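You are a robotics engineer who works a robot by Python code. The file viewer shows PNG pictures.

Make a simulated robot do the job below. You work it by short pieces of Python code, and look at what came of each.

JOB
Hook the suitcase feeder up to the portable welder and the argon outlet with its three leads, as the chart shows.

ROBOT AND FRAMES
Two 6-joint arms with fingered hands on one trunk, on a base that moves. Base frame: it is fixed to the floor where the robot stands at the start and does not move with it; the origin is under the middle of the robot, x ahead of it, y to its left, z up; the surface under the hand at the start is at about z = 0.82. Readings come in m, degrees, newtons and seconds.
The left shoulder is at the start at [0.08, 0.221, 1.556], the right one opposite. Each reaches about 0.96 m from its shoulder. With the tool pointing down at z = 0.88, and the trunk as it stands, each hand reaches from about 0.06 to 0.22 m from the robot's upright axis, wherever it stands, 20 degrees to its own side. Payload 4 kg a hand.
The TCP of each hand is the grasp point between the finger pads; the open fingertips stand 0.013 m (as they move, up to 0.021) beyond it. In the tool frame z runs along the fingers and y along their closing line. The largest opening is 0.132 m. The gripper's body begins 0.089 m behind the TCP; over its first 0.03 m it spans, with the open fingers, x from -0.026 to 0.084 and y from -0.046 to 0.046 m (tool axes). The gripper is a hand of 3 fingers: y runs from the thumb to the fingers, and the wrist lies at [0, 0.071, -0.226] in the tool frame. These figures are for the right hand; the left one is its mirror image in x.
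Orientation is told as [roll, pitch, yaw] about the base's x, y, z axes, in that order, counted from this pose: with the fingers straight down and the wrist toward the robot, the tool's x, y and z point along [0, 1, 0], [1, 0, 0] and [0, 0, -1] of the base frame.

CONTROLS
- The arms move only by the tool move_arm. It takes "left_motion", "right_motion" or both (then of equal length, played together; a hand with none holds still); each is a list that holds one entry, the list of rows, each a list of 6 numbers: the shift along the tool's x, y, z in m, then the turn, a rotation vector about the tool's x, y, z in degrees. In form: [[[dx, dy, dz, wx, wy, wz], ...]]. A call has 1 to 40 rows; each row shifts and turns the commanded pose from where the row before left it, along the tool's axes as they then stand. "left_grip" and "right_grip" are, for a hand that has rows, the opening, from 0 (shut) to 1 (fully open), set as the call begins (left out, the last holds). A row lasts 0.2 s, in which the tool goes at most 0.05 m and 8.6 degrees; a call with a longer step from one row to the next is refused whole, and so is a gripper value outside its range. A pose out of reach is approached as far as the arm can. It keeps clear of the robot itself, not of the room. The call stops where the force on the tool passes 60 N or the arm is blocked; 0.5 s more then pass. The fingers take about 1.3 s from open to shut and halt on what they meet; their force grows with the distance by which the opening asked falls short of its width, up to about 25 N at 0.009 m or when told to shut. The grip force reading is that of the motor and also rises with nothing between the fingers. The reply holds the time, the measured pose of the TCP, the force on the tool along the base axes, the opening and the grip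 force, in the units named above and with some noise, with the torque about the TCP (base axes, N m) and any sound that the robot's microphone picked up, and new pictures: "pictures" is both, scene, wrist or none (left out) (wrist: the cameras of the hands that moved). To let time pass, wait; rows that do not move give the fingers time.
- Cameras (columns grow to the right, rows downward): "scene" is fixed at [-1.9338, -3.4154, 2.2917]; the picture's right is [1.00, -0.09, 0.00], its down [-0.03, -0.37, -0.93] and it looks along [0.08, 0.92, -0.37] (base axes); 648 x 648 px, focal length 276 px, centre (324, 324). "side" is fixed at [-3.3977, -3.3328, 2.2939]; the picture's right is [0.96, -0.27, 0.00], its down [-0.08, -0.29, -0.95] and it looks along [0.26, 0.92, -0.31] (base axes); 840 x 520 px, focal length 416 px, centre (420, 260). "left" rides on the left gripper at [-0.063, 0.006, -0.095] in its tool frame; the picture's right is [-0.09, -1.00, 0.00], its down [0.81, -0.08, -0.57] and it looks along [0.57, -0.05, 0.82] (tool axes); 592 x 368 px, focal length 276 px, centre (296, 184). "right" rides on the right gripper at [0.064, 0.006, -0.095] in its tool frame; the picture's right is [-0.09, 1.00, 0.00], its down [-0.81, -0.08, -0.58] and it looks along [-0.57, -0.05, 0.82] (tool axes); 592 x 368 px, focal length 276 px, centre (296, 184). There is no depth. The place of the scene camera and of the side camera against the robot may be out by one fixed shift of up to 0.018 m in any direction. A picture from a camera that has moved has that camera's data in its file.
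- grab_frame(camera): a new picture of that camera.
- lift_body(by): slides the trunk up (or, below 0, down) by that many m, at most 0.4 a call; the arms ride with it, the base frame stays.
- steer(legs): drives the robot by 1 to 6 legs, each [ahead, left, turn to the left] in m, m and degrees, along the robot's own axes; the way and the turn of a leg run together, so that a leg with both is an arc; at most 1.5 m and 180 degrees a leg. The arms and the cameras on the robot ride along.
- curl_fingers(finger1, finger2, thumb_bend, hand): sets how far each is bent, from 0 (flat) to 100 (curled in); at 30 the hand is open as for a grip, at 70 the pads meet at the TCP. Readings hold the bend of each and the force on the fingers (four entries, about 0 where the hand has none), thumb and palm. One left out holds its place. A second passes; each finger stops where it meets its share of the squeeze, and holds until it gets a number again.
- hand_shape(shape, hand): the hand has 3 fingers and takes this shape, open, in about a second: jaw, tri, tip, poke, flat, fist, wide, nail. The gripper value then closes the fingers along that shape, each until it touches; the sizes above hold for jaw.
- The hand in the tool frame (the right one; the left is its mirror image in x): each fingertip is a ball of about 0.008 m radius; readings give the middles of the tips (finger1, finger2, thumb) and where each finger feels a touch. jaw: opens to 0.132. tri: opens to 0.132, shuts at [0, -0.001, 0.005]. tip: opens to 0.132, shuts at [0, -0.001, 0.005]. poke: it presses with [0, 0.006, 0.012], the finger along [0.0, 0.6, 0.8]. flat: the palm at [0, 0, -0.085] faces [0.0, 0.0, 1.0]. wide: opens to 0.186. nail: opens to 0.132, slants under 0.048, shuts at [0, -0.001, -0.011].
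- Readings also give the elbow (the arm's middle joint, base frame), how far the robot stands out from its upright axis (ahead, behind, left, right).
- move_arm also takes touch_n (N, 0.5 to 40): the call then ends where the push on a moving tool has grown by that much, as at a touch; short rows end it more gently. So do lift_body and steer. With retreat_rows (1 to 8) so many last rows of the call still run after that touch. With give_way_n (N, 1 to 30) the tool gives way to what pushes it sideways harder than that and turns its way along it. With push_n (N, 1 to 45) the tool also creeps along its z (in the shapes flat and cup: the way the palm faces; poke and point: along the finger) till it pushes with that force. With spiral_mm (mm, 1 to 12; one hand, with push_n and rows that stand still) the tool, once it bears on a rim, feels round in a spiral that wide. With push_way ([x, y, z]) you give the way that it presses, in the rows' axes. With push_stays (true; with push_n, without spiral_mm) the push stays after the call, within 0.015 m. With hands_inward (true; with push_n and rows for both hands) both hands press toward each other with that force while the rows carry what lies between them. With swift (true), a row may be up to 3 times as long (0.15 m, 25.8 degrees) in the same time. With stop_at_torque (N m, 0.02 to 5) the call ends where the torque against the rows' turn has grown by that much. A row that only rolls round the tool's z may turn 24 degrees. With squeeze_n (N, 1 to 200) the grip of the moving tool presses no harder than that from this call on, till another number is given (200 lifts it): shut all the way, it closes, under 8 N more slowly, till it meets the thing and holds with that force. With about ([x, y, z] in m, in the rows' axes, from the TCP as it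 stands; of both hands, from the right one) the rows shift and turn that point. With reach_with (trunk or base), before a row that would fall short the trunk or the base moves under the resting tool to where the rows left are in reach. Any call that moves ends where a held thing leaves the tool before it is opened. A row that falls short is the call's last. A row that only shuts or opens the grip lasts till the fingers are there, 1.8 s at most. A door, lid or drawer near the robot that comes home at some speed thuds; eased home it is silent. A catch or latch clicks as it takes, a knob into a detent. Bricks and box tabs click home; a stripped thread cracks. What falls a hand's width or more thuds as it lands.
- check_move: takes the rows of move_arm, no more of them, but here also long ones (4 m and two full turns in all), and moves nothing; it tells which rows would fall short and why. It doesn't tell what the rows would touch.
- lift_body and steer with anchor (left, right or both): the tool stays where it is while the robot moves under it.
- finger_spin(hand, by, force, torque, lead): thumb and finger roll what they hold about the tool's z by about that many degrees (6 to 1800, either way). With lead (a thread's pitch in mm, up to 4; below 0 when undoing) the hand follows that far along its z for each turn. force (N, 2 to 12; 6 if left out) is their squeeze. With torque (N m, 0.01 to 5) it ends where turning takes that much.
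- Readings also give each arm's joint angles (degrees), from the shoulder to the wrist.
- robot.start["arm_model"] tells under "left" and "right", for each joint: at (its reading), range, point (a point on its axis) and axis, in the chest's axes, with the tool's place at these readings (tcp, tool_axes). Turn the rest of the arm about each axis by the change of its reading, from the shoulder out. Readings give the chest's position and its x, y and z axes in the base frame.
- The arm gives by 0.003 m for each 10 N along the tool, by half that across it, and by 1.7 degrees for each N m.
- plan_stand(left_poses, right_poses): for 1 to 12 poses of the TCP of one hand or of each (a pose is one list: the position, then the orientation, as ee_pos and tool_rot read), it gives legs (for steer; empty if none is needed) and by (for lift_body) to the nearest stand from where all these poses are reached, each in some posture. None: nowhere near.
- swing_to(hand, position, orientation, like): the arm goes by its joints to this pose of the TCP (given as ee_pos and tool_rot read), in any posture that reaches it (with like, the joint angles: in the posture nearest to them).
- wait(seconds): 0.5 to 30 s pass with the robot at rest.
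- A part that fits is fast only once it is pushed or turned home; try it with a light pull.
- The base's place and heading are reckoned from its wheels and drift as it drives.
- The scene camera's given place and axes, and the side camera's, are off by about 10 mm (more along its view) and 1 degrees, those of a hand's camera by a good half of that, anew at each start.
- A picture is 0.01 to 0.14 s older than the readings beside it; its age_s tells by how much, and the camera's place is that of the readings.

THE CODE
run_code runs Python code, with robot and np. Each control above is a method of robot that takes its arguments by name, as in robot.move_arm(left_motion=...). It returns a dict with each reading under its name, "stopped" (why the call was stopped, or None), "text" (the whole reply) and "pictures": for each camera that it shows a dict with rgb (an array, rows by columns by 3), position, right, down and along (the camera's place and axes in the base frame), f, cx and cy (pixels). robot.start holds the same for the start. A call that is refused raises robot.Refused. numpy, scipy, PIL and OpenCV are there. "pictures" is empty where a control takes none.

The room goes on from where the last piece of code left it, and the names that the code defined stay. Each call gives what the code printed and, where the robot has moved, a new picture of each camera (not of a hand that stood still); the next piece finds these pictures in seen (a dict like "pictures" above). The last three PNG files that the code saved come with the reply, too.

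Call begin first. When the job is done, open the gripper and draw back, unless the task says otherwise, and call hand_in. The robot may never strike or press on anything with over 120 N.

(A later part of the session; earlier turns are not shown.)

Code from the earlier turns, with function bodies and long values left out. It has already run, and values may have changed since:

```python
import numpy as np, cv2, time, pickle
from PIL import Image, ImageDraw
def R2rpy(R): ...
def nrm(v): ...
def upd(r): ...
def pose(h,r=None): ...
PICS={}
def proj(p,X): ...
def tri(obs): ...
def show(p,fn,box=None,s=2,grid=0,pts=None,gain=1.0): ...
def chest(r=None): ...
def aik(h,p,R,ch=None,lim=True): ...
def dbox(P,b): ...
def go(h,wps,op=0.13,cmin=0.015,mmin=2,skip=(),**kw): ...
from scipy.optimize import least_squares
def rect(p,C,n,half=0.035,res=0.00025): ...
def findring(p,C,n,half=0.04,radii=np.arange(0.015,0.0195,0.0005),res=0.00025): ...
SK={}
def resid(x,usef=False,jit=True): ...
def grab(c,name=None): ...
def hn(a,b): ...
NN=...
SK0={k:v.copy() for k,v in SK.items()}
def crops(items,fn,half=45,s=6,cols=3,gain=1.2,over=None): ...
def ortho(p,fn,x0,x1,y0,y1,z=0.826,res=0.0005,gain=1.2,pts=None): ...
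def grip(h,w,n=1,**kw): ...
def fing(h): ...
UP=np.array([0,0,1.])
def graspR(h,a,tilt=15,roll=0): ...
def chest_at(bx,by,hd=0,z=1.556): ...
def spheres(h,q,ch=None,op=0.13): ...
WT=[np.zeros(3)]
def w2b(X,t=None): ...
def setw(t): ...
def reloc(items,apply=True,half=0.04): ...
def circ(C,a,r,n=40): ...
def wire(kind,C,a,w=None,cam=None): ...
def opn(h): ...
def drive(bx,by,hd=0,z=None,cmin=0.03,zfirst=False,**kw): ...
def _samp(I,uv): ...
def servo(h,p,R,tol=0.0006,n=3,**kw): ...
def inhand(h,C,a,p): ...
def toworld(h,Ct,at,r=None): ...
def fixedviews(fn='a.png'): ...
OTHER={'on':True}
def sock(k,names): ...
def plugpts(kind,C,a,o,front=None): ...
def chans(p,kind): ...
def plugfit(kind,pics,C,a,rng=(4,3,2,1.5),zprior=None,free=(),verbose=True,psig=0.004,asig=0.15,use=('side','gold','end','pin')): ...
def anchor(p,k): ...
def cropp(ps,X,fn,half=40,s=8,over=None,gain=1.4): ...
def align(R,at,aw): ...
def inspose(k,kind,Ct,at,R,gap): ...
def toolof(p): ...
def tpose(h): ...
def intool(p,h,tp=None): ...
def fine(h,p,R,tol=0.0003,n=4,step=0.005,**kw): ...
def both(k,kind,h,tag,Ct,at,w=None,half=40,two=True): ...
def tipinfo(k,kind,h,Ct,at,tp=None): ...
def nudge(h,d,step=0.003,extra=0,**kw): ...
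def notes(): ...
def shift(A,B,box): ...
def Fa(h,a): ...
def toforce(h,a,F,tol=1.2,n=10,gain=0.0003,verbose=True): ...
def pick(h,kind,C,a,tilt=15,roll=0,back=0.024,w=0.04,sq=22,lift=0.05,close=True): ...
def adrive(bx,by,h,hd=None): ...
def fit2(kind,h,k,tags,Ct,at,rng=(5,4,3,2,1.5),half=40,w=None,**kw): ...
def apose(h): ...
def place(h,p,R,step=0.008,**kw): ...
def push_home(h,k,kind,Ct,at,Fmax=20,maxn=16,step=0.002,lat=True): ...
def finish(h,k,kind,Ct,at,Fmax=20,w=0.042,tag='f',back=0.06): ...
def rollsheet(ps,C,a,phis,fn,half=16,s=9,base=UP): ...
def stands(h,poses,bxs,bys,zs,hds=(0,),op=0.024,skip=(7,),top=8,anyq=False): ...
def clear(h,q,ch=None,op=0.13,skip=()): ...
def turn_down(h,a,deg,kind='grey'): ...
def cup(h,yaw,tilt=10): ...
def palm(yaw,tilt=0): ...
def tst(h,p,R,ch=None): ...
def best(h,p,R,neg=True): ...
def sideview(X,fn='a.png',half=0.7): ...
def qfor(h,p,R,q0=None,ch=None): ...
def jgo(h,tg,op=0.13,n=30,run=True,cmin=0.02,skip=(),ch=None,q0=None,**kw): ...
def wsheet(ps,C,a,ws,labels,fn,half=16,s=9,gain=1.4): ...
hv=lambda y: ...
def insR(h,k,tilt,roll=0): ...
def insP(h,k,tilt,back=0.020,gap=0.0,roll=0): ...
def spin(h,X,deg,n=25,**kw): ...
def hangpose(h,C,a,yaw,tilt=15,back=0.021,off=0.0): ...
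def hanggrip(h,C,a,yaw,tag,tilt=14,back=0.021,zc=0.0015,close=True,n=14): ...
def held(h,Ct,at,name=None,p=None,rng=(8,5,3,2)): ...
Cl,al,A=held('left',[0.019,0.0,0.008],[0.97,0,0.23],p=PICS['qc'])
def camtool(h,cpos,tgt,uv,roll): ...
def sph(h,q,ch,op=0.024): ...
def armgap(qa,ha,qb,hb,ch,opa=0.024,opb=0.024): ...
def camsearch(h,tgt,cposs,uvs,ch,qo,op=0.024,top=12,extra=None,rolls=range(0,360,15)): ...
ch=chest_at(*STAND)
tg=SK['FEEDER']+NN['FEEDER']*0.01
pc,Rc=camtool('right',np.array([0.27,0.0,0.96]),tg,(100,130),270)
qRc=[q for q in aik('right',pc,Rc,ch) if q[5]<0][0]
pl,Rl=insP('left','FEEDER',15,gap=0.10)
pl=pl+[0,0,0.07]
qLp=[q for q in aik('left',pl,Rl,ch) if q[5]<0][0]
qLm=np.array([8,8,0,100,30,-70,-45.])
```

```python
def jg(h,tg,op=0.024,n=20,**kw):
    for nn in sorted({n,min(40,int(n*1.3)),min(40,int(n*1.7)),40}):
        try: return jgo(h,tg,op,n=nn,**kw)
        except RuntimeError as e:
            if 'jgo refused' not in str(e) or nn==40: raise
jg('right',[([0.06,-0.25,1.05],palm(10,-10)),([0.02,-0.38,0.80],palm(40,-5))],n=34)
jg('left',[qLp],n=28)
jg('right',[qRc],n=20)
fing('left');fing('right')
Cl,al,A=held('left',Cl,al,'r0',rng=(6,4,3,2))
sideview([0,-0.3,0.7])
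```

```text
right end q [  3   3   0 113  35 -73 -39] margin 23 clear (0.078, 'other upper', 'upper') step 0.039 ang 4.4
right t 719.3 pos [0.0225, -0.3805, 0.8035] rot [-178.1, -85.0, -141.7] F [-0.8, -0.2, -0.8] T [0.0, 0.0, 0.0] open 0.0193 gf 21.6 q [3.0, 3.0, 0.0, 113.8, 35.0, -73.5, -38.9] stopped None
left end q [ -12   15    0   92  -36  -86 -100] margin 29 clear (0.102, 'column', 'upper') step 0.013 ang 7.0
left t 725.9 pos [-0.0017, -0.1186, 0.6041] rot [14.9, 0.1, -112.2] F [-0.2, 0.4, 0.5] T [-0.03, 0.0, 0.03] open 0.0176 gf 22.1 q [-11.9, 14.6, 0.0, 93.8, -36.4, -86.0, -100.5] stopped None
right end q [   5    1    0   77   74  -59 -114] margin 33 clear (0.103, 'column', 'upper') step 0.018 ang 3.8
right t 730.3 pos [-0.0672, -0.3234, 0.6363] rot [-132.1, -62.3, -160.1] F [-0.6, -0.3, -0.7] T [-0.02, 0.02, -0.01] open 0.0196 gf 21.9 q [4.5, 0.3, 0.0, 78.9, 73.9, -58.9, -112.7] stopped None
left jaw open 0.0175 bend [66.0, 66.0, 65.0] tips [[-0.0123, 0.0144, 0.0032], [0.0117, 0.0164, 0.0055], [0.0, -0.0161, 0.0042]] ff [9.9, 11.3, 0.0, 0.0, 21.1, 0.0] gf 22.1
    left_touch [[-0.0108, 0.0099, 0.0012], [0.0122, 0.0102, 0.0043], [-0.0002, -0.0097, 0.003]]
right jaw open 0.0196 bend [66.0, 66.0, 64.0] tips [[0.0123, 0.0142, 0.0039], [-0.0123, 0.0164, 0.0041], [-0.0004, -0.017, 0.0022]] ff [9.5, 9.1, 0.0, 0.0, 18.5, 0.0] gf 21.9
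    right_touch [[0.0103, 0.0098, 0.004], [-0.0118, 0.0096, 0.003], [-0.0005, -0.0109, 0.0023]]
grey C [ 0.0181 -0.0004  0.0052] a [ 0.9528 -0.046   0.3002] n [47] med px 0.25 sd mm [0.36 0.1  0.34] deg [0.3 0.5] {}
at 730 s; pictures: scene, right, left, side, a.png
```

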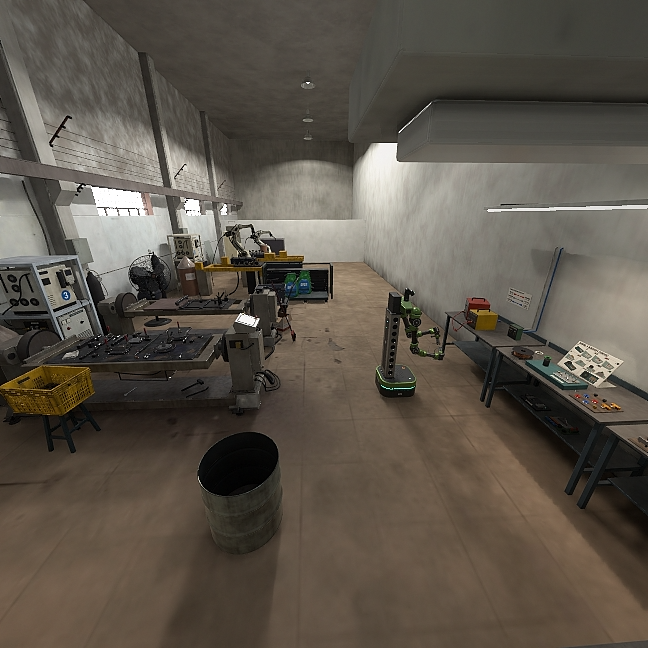

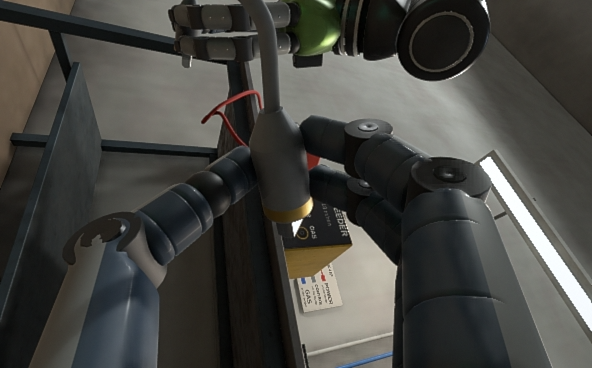

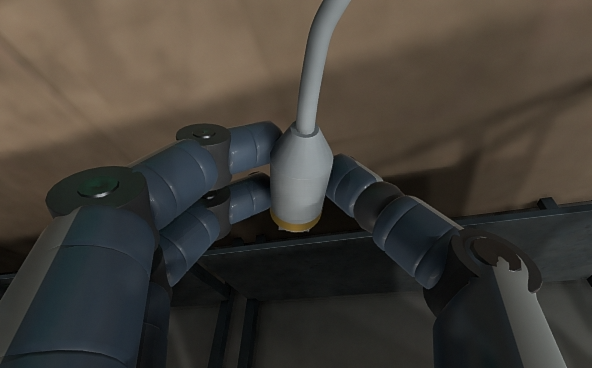

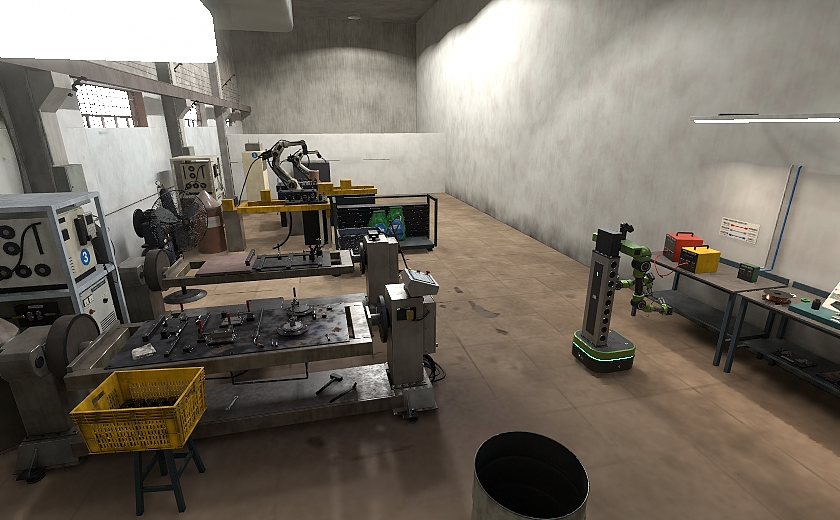

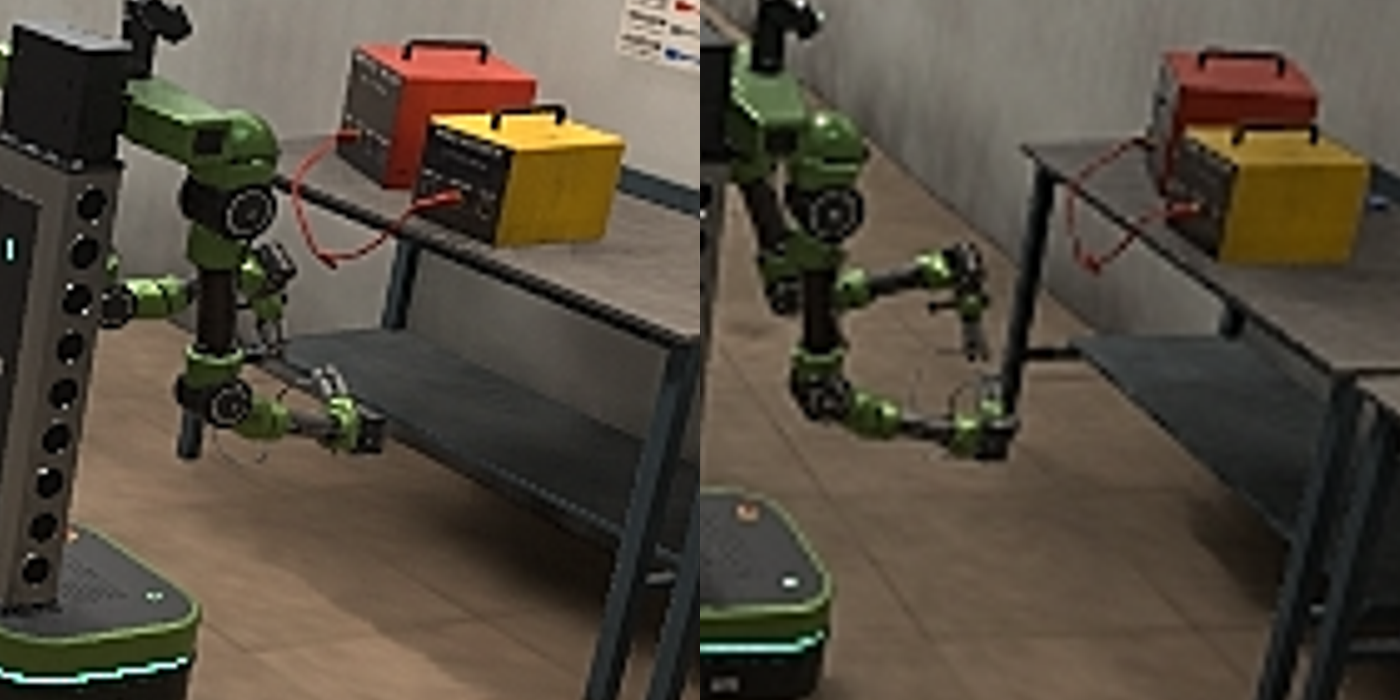

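```python
cp,_=chest();r=upd(robot.lift_body(by=float(1.47-cp[2])));print(r['stopped']);notes()
drive(-0.50,0.10,0.0);notes()
drive(-0.30,0.10,0.0);notes()
pl_=grab('left','s0');pr_=grab('right','s0x')
show(pl_,'a.png',pts=[SK[k] for k in SK]);show(pr_,'b.png',pts=[SK[k] for k in SK])
cropp([intool(PICS['s0'],'left')],Cl+al*0.008,'c.png',half=30,s=12,over=wire('grey',Cl,al,np.array([0,1.,0])),gain=1.8)
fing('left')
```

```text
None
drive clear (9,)
base [-0.5023, 0.0997, 0.9] None
drive clear (9,)
base [-0.2993, 0.1045, 0.5] None
left jaw open 0.0175 bend [66.0, 66.0, 65.0] tips [[-0.0123, 0.0144, 0.0032], [0.0117, 0.0164, 0.0055], [0.0004, -0.0159, 0.0027]] ff [9.7, 11.2, 0.0, 0.0, 21.0, 0.0] gf 22.2
    left_touch [[-0.0108, 0.0102, 0.0025], [0.0121, 0.0109, 0.0043], [0.0009, -0.0099, 0.0027]]
at 741 s; pictures: scene, right, left, side, a.png, b.png, c.png
```

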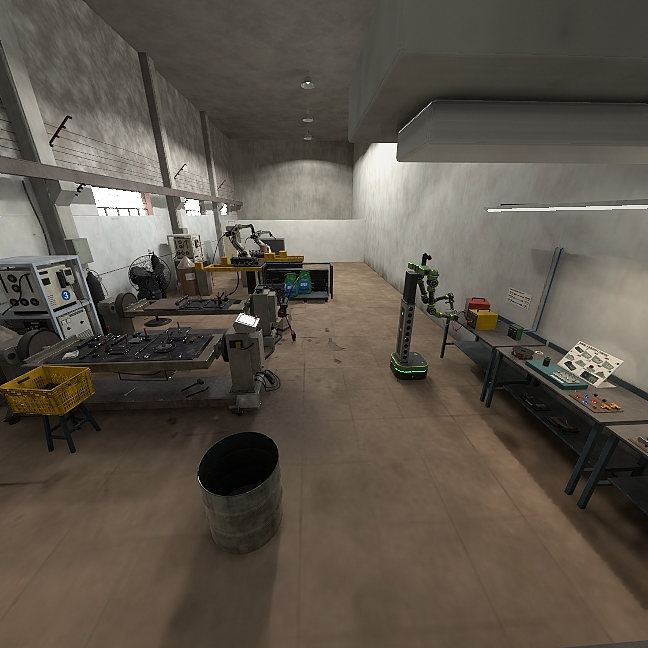

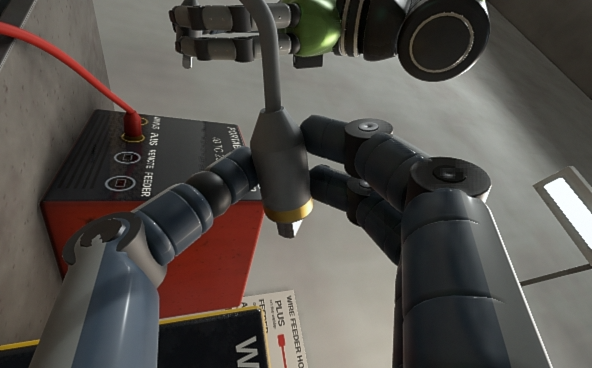

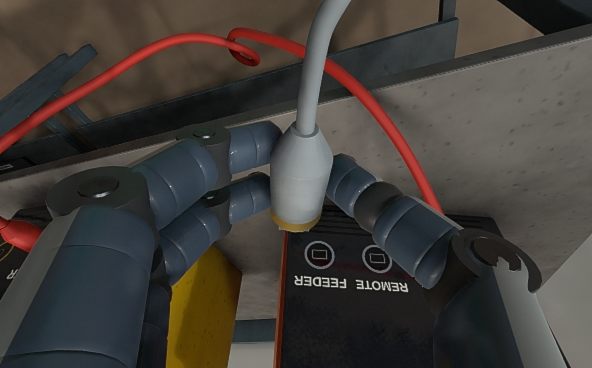

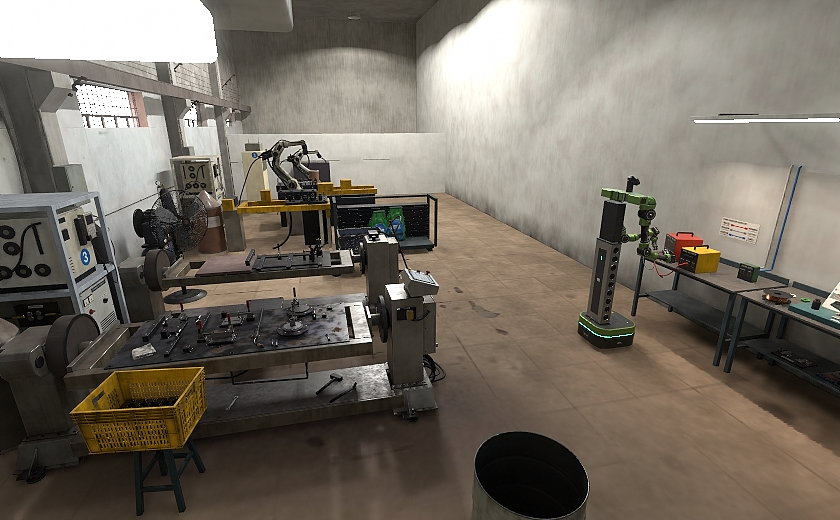

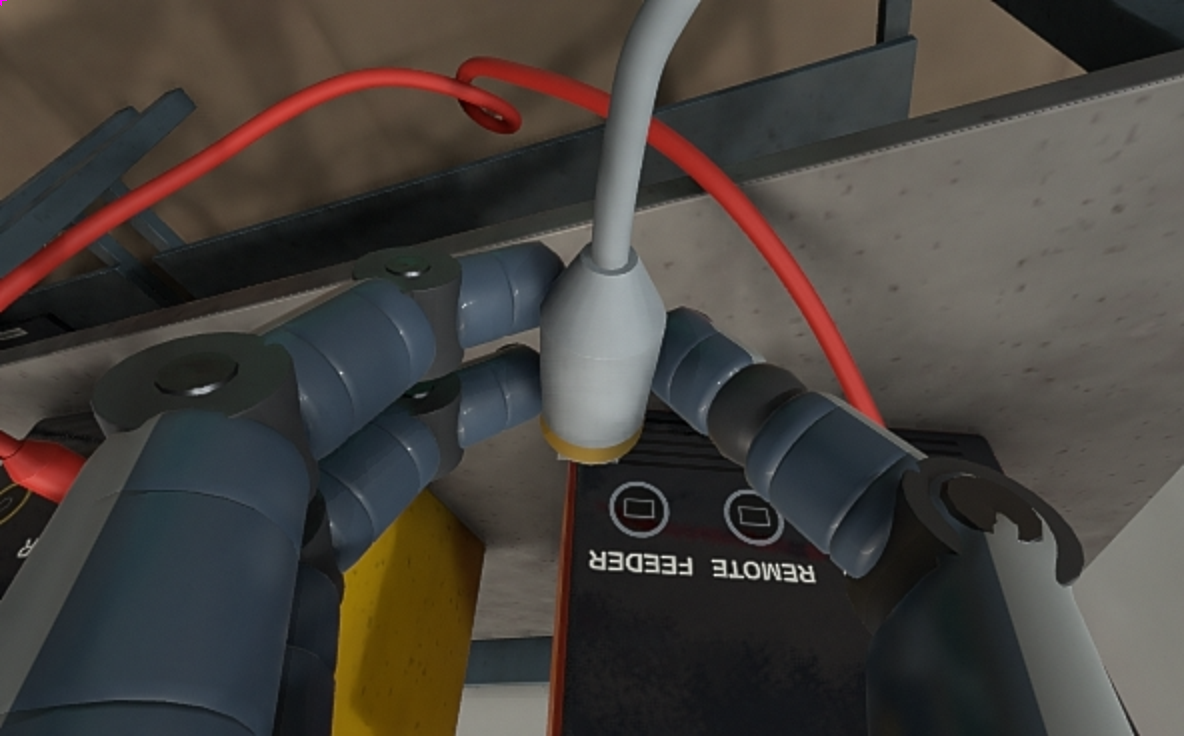

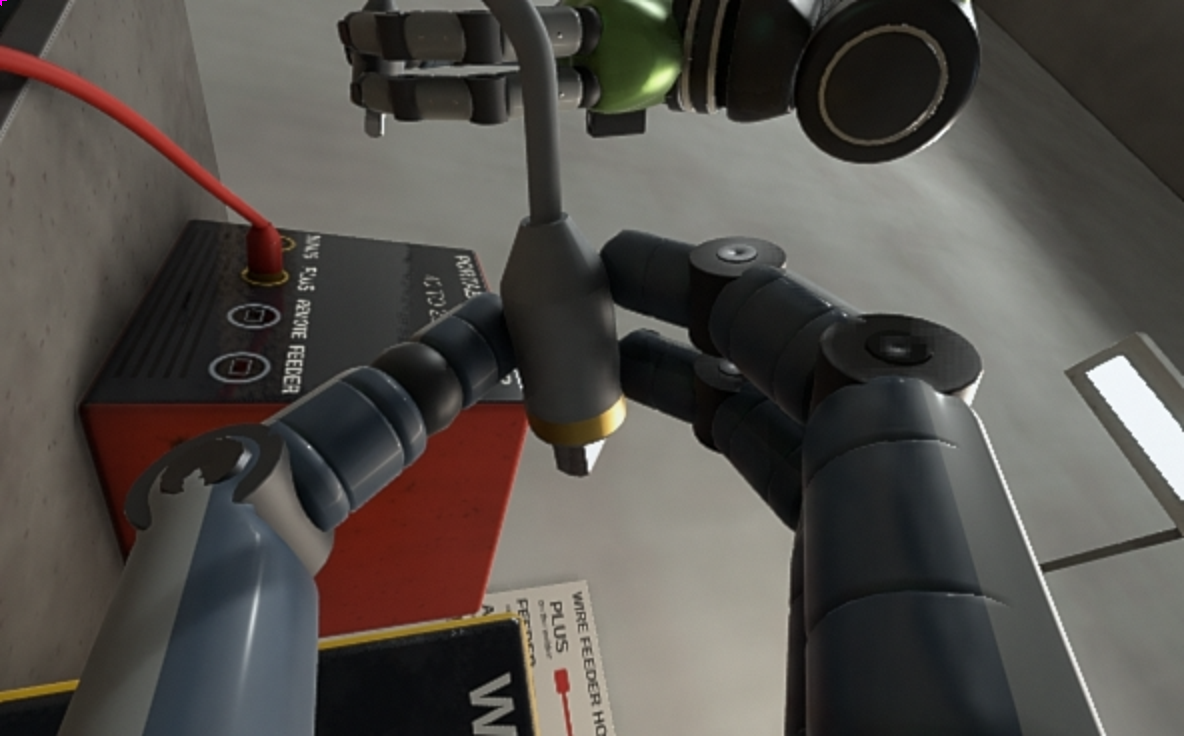

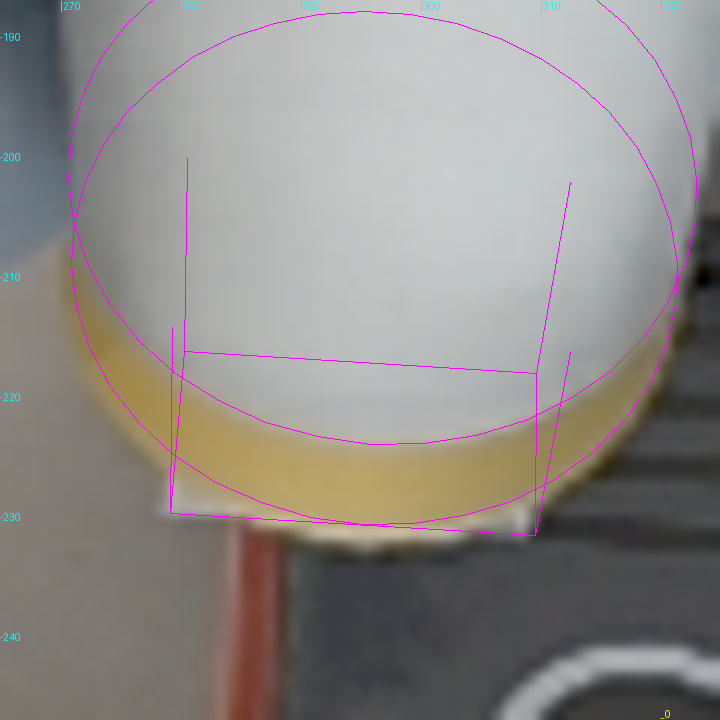

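```python
TZ=0.822
reloc([('s0',['FEEDER','REMOTE']),('s0x',['FEEDER','REMOTE'])],half=0.045)
print({k:np.round(SK[k],4) for k in SK},NN['FEEDER'])
cropp([PICS['s0'],PICS['s0x']],SK['FEEDER'],'a.png',half=40,s=8,over=[circ(SK['FEEDER'],NN['FEEDER'],0.0165),circ(SK['REMOTE'],NN['FEEDER'],0.0165)],gain=1.6)
```

```text
s0 FEEDER r 0.0165 s 4745 off mm [ 3.8  9.  -8.4]
s0 REMOTE r 0.0165 s 4085 off mm [ 5.5 13.  -9.4]
s0x FEEDER r 0.015 s 997 off mm [ 3.3  7.9 21.1]
s0x REMOTE r 0.015 s 1122 off mm [ -6.7 -15.9  20.9]
world shift mm [ 2.2323 26.8802] deg -1.5063079357822964 res px [  1.3   7.4  -2.3   9.  -17.6  -0.6 -13.4  -8. ]
{'FEEDER': array([0.5411, 0.2302, 0.8944]), 'REMOTE': array([0.5694, 0.2892, 0.8946]), 'PLUS': array([0.5978, 0.3482, 0.8946]), 'MINUS': array([0.6263, 0.4072, 0.8946]), 'GAS': array([ 0.4237, -0.1368,  0.8949]), 'POWER': array([ 0.4297, -0.0654,  0.8948]), 'CONTROL': array([0.4356, 0.0059, 0.8947]), 'AIR': array([ 0.7125, -0.5009,  0.8955]), 'ARGON': array([ 0.717 , -0.4294,  0.8954])} [-0.9009  0.4339  0.    ]
at 741 s; pictures: a.png
```

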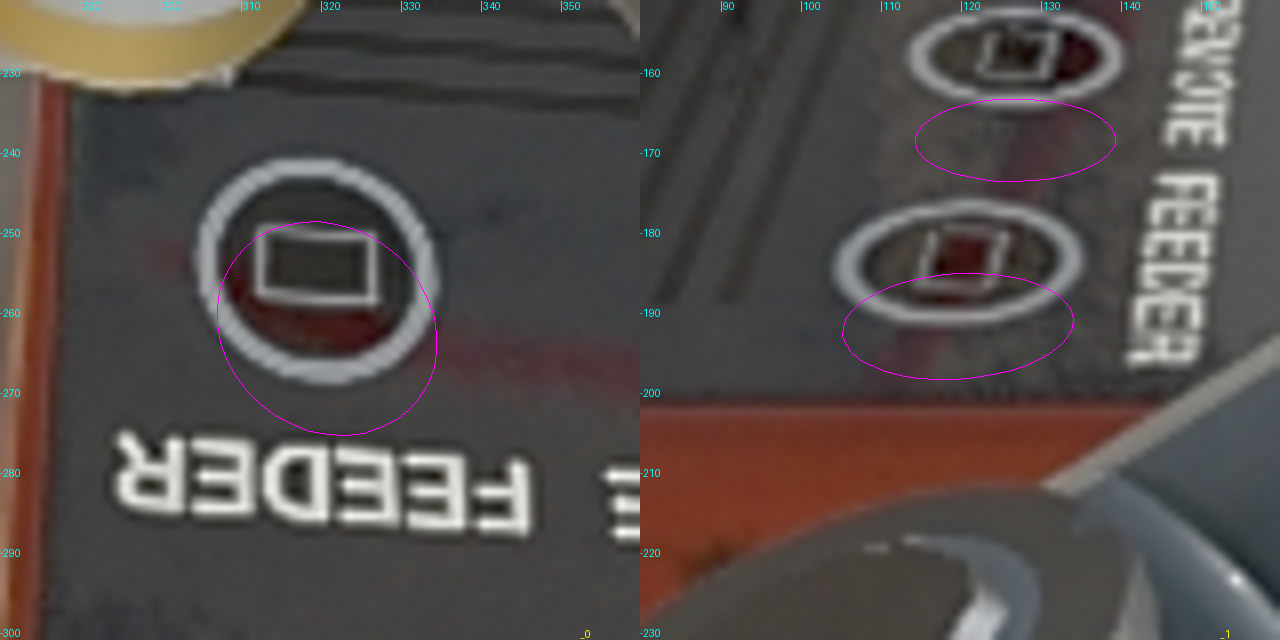

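```python
X,res=tri([(PICS['s0'],319.3,254.5),(PICS['s0x'],119.5,183.5)]);print(X,res)
def reloc_px(obs,t0=None):
    t0=WT[0].copy() if t0 is None else np.array(t0)
    f=lambda t: np.r_[np.concatenate([(proj(PICS[n],w2b(SK0[k],t))-uv)/0.5 for n,k,uv in obs]),(t-t0)/[0.03,0.03,0.02]]
    s=least_squares(f,t0,x_scale=0.001);print(s.x,np.round(s.fun[:-3]*0.5,1));setw(s.x)
reloc_px([('s0','FEEDER',(319.3,254.5)),('s0x','FEEDER',(119.5,183.5)),('s0x','REMOTE',(126.5,158))],[0.0113,0.0203,0.0235])
reloc([('s0',['FEEDER','REMOTE']),('s0x',['FEEDER','REMOTE'])],half=0.028)
print({k:np.round(SK[k],4) for k in SK},NN['FEEDER'])
show(PICS['s0'],'b.png',pts=[proj(PICS['s0'],SK[k]) for k in SK])
cropp([PICS['s0'],PICS['s0x']],SK['FEEDER'],'a.png',half=40,s=8,over=[circ(SK['FEEDER'],NN['FEEDER'],0.0165),circ(SK['REMOTE'],NN['FEEDER'],0.0165)],gain=1.6)
```

```text
[0.5232 0.2321 0.8949] [array([-0.2,  0.6]), array([-0.5, -0.3])]
[0.0024 0.0331 0.0321] [ 0.1  0.4 -0.9 -0.2 -0.6  0.2]
s0 FEEDER r 0.0155 s 4586 off mm [ 0.1  0.2 -0.7]
s0 REMOTE r 0.0155 s 3922 off mm [ 0.3  0.6 -1.4]
s0x FEEDER r 0.016 s 3446 off mm [-0.2 -0.6  2. ]
s0x REMOTE r 0.016 s 3178 off mm [0.4 0.9 1.6]
world shift mm [ 4.5586 33.9649] deg 2.265325342316843 res px [ 0.   0.5 -0.   0.9 -1.7 -0.5 -1.3 -0.2]
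{'FEEDER': array([0.5236, 0.2326, 0.8944]), 'REMOTE': array([0.5479, 0.2934, 0.8946]), 'PLUS': array([0.5724, 0.3541, 0.8946]), 'MINUS': array([0.597 , 0.4148, 0.8946]), 'GAS': array([ 0.4306, -0.1413,  0.8949]), 'POWER': array([ 0.4319, -0.0697,  0.8948]), 'CONTROL': array([0.4331, 0.0019, 0.8947]), 'AIR': array([ 0.7427, -0.4857,  0.8955]), 'ARGON': array([ 0.7426, -0.414 ,  0.8954])} [-0.9275  0.3737  0.    ]
at 741 s; pictures: b.png, a.png
```

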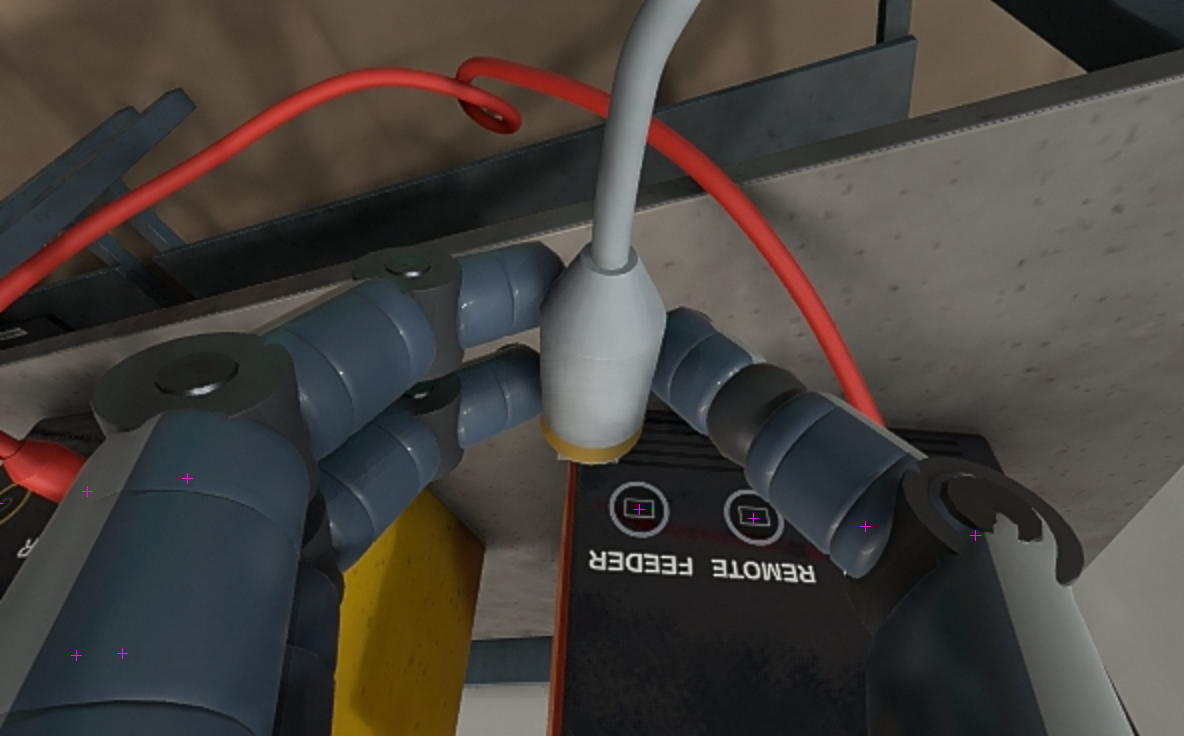

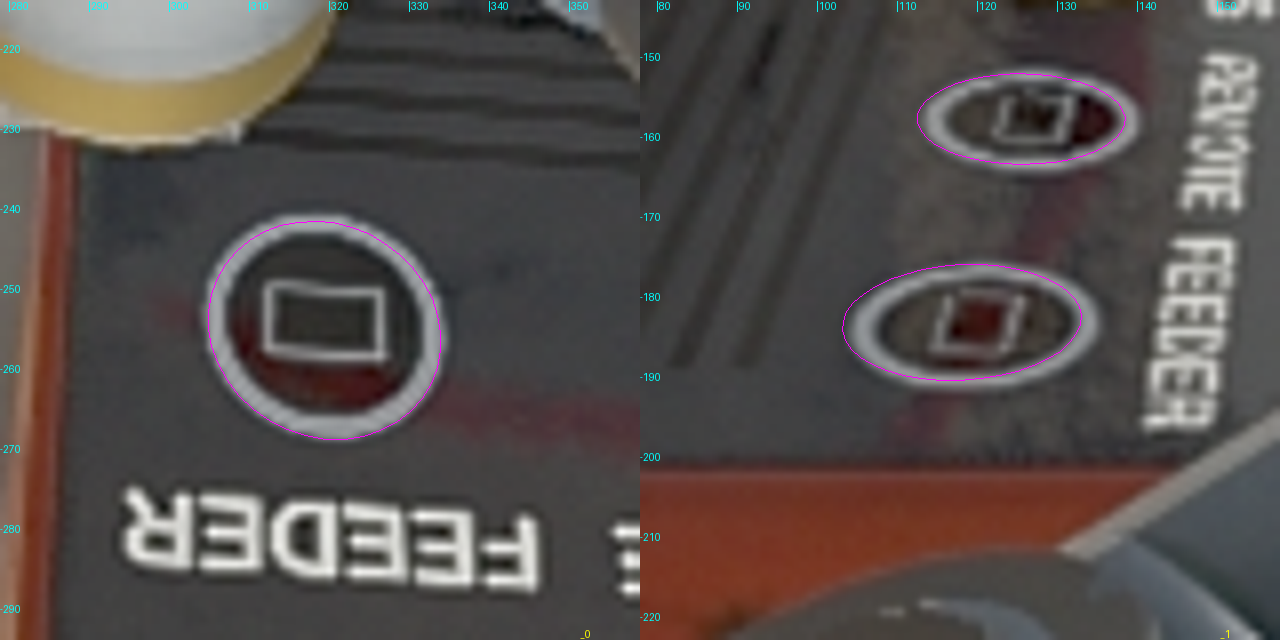

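```python
drive(-0.21,0.112,0.5);notes()
grab('left','s1');grab('right','s1x')
reloc_px([(n,k,findring(PICS[n],SK[k],NN[k],half=0.028)[0]) for n,k in(('s1','FEEDER'),('s1','REMOTE'),('s1x','FEEDER'),('s1x','REMOTE'))],[0.006,0.034,0.028])
cropp([PICS['s1'],PICS['s1x']],SK['FEEDER'],'b.png',half=60,s=6,over=[circ(SK['FEEDER'],NN['FEEDER'],0.0165),circ(SK['REMOTE'],NN['FEEDER'],0.0165)],gain=1.6)
print(SK['FEEDER'],NN['FEEDER'])
Cl,al,A=held('left',Cl,al,p=PICS['s1'],rng=(4,3,2))
wl=np.array([0,1.,0])
def insR2(k,at,wt,lean0=None):
    aw=-NN[k];wt=nrm(wt-at*(wt@at));R0=pose_R_hint
    ww=nrm(np.cross(UP,aw));ww=ww*np.sign(ww@(R0@wt))
    return np.c_[aw,ww,np.cross(aw,ww)]@np.c_[at,wt,np.cross(at,wt)].T
pose_R_hint=pose('left')[1]
R=insR2('FEEDER',al,wl);print(R2rpy(R))
p,R=inspose('FEEDER','grey',Cl,al,R,0.035)
go('left',[(p,R)],op=0.024,step=0.012,cmin=0.01,touch_n=5);notes()
grab('left','s2');grab('right','s2x');show(PICS['s2x'],'a.png')
```

```text
drive clear (0.066, 'yel', 'knuckle', 'right')
base [-0.2125, 0.1056, 0.8] None
[0.0129 0.0367 0.0556] [-3.3 -0.8  3.4  2.2 -0.5  0.1 -0.4 -0. ]
[0.5271 0.234  0.8944] [-0.9334  0.3588  0.    ]
grey C [ 0.0184 -0.0004  0.0054] a [ 0.9522 -0.0445  0.3024] n [47] med px 0.20 sd mm [0.35 0.09 0.32] deg [0.3 0.5] {}
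[  17.6183    0.     -113.5748]
seg 0 end q [-12.  22.   0.  70. -38. -70. -89.] margin 33 maxjump 7
margin 33 clear (0.05, 'red', 'tip')
left t 749.2 pos [0.466, 0.2568, 0.895] rot [17.5, -0.2, -113.5] F [-0.6, -0.5, -0.3] T [0.02, -0.01, 0.0] open 0.0175 gf 22.0 q [-12.6, 21.9, 0.0, 70.4, -38.1, -71.0, -89.1] stopped None
at 749 s; pictures: scene, right, left, side, b.png, a.png
```

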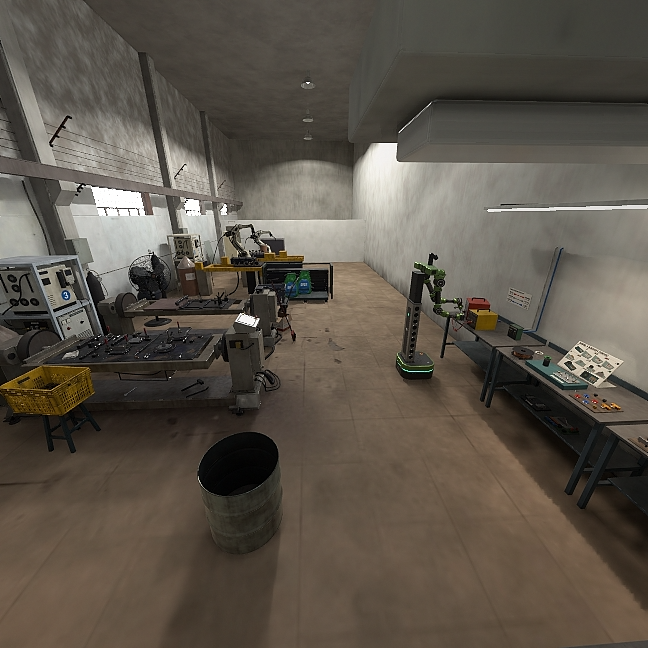

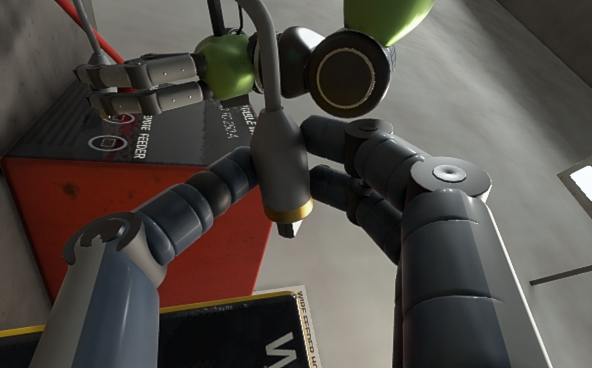

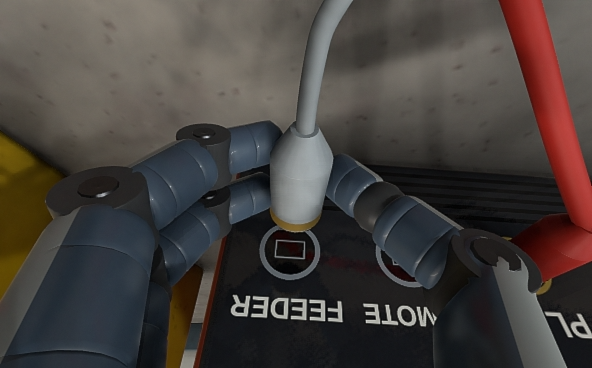

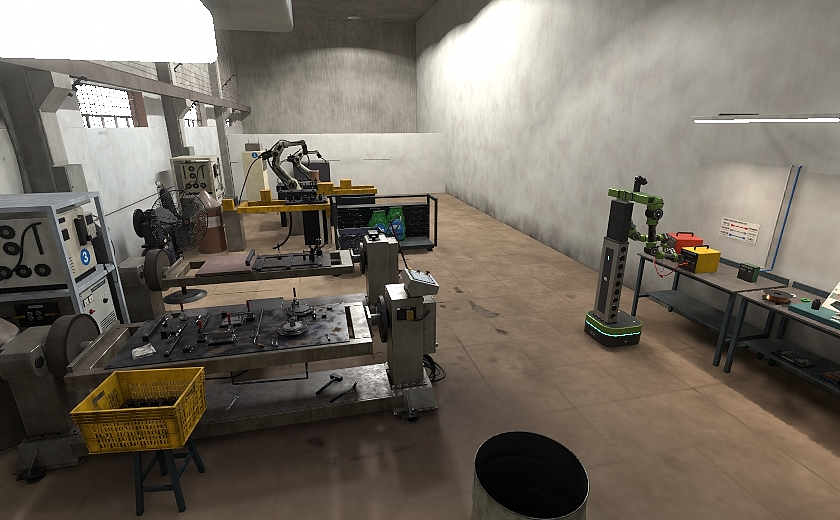

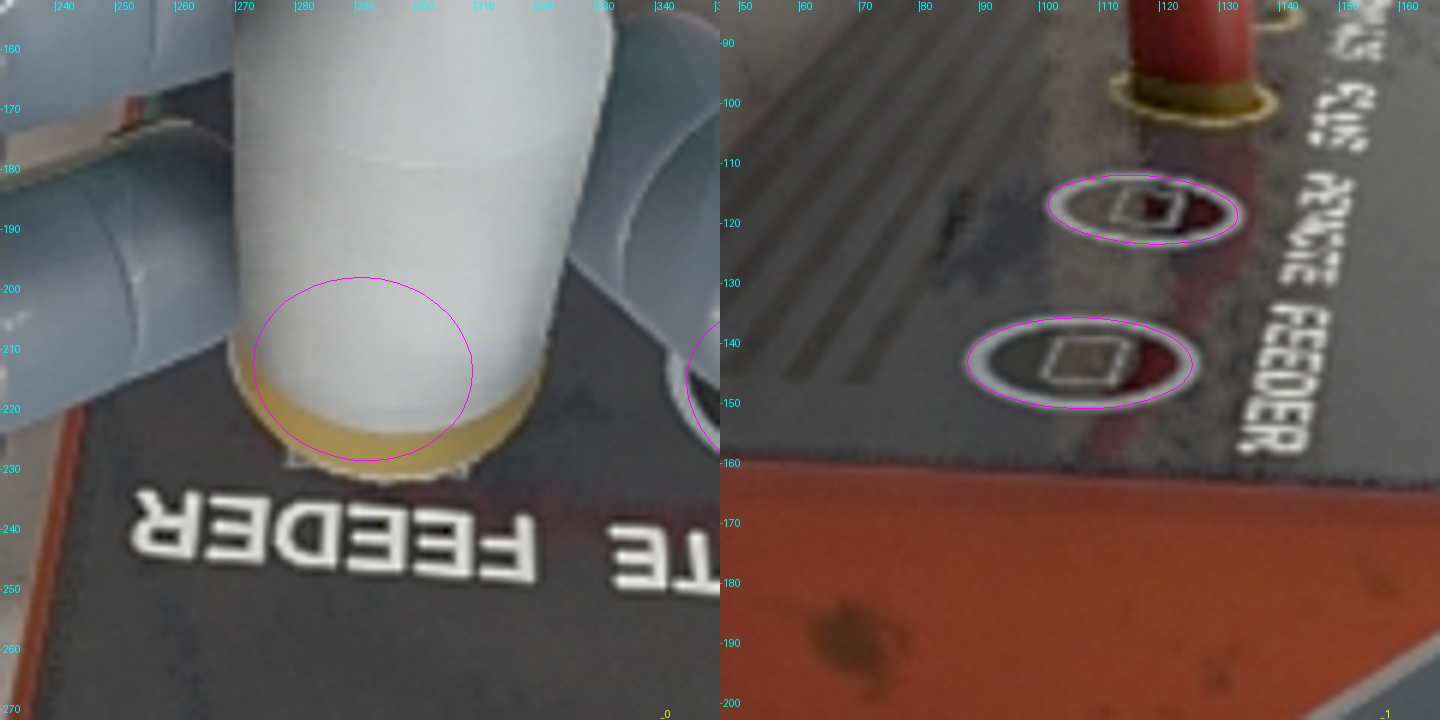

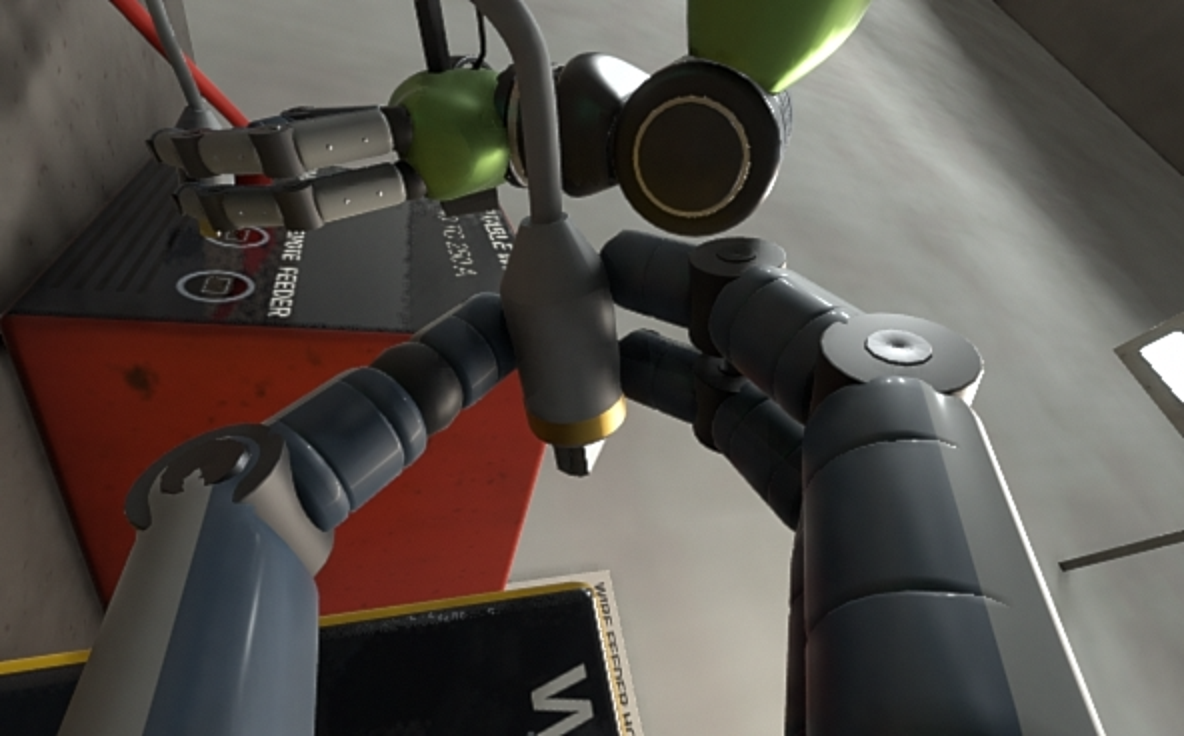

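```python
setw(np.array([0.005,0.034,0.03]))
obs=[(n,k,findring(PICS[n],SK[k],NN[k],half=0.026)[0]) for n,k in(('s2','FEEDER'),('s2x','FEEDER'),('s1x','FEEDER'),('s1x','REMOTE'))]
print(obs);reloc_px(obs)
print(SK['FEEDER'],NN['FEEDER'])
X=sock('FEEDER',['s2','s2x'])
im=rect(PICS['s2'],SK['FEEDER']+np.cross(UP,-NN['FEEDER'])*0.03,NN['FEEDER'],half=0.07,res=0.0002)
im=im[0] if isinstance(im,tuple) else im
Image.fromarray((255*(im/255.)**(1/1.6)).astype(np.uint8)).save('c.png')
both('FEEDER','grey','left','s3',Cl,al,wl,half=36)
```

```text
[('s2', 'FEEDER', array([290.0768, 249.8639])), ('s2x', 'FEEDER', array([108.3943, 142.8737])), ('s1x', 'FEEDER', array([108.0326, 143.1763])), ('s1x', 'REMOTE', array([118.1119, 118.1387]))]
[0.0042 0.0331 0.0362] [ 0.2  0.7 -1.3 -0.2 -1.2 -0.2 -0.7  0.1]
[0.5243 0.2319 0.8944] [-0.9263  0.3769  0.    ]
s2 r 0.0155 s 3070 off [-0.1 -0.1 -0.5]
s2x r 0.016 s 3336 off [-0.1 -0.2  1.1]
FEEDER [0.5239 0.2318 0.8949] off [-0.4 -0.1  0.5] [array([-0.2,  1.4]), array([-0.8, -0.3])]
tip: depth -30.7 left 0.1 up 0.3 mm; angle left 1.4 up -0.0 F [-0.6, -0.5, -0.3] T [0.02, -0.01, 0.0]
at 749 s; pictures: c.png, a.png, b.png
```

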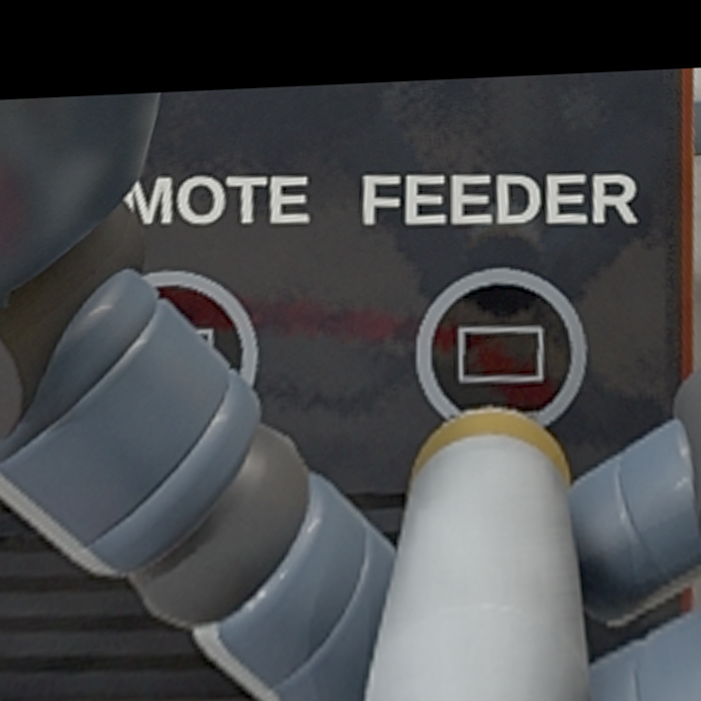

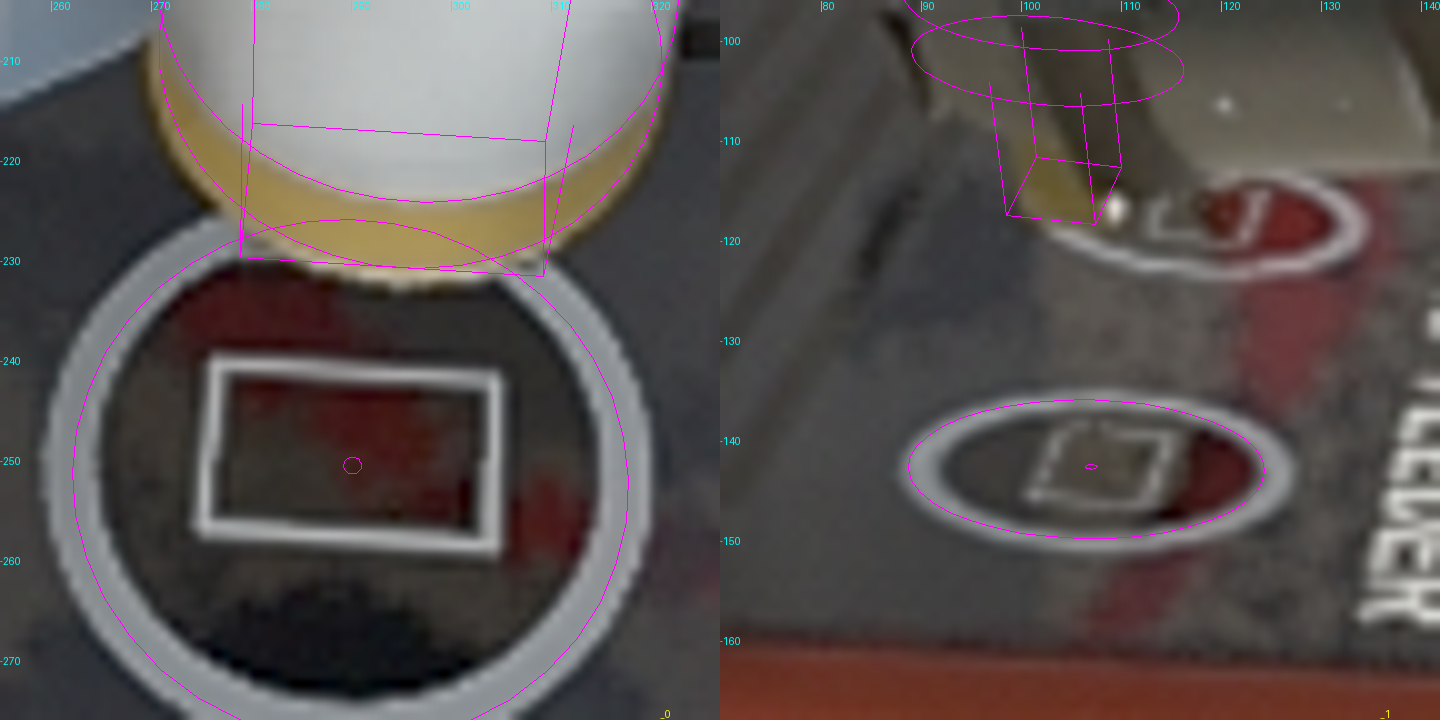

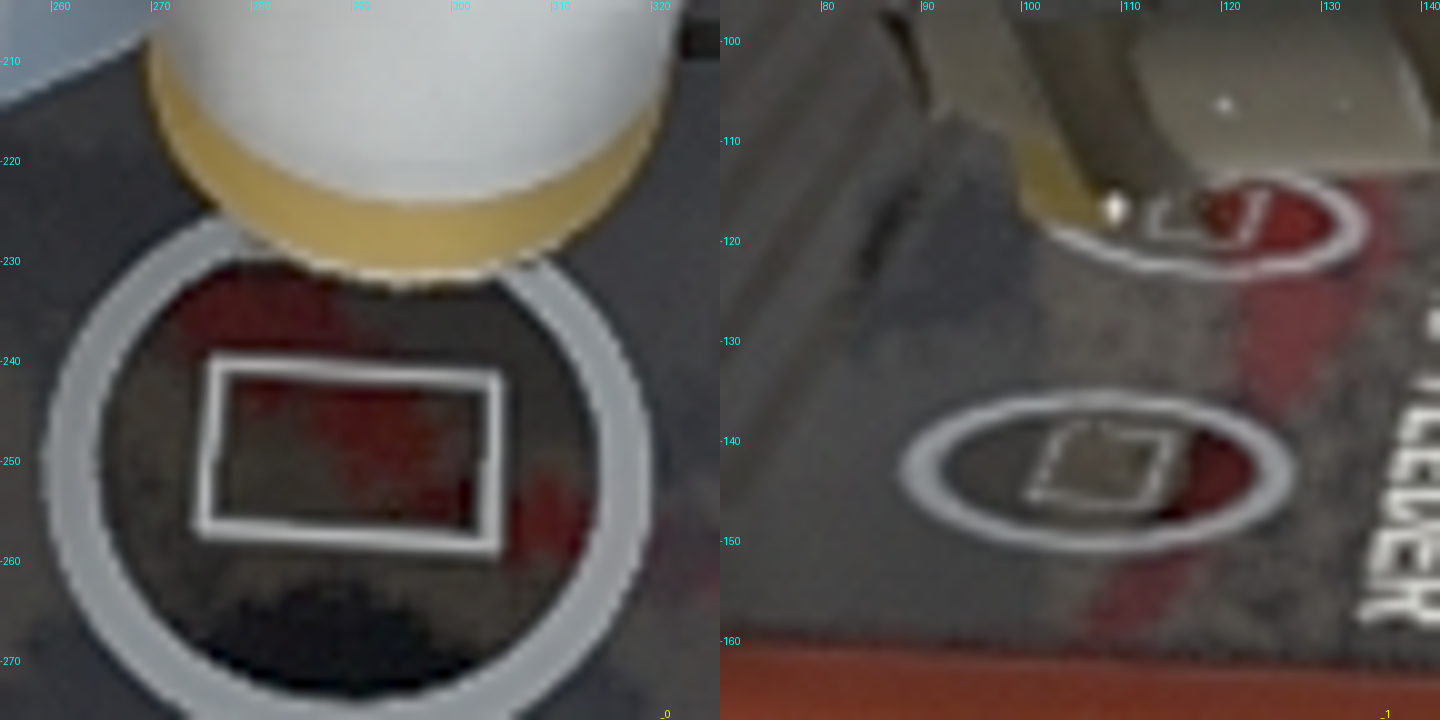

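```python
Cl,al,A=held('left',Cl,al,p=PICS['s3o'],rng=(3,2,1.5))
Cl=Cl+np.array([0.0003,0,0.0002])
R=insR2('FEEDER',al,wl);p,R=inspose('FEEDER','grey',Cl,al,R,0.005)
place('left',p+[0,0,0.0002],R,step=0.004,touch_n=4)
both('FEEDER','grey','left','s4',Cl,al,wl,half=36)
```

```text
grey C [ 0.0183 -0.0004  0.0055] a [ 0.9494 -0.0466  0.3107] n [40] med px 0.19 sd mm [0.38 0.12 0.39] deg [0.4 0.8] {}
tip: depth -7.2 left 1.1 up -2.0 mm; angle left -0.3 up 0.1 F [1.3, 0.6, -1.1] T [-0.01, 0.02, 0.01]
at 751 s; pictures: scene, left, side, a.png, b.png
```

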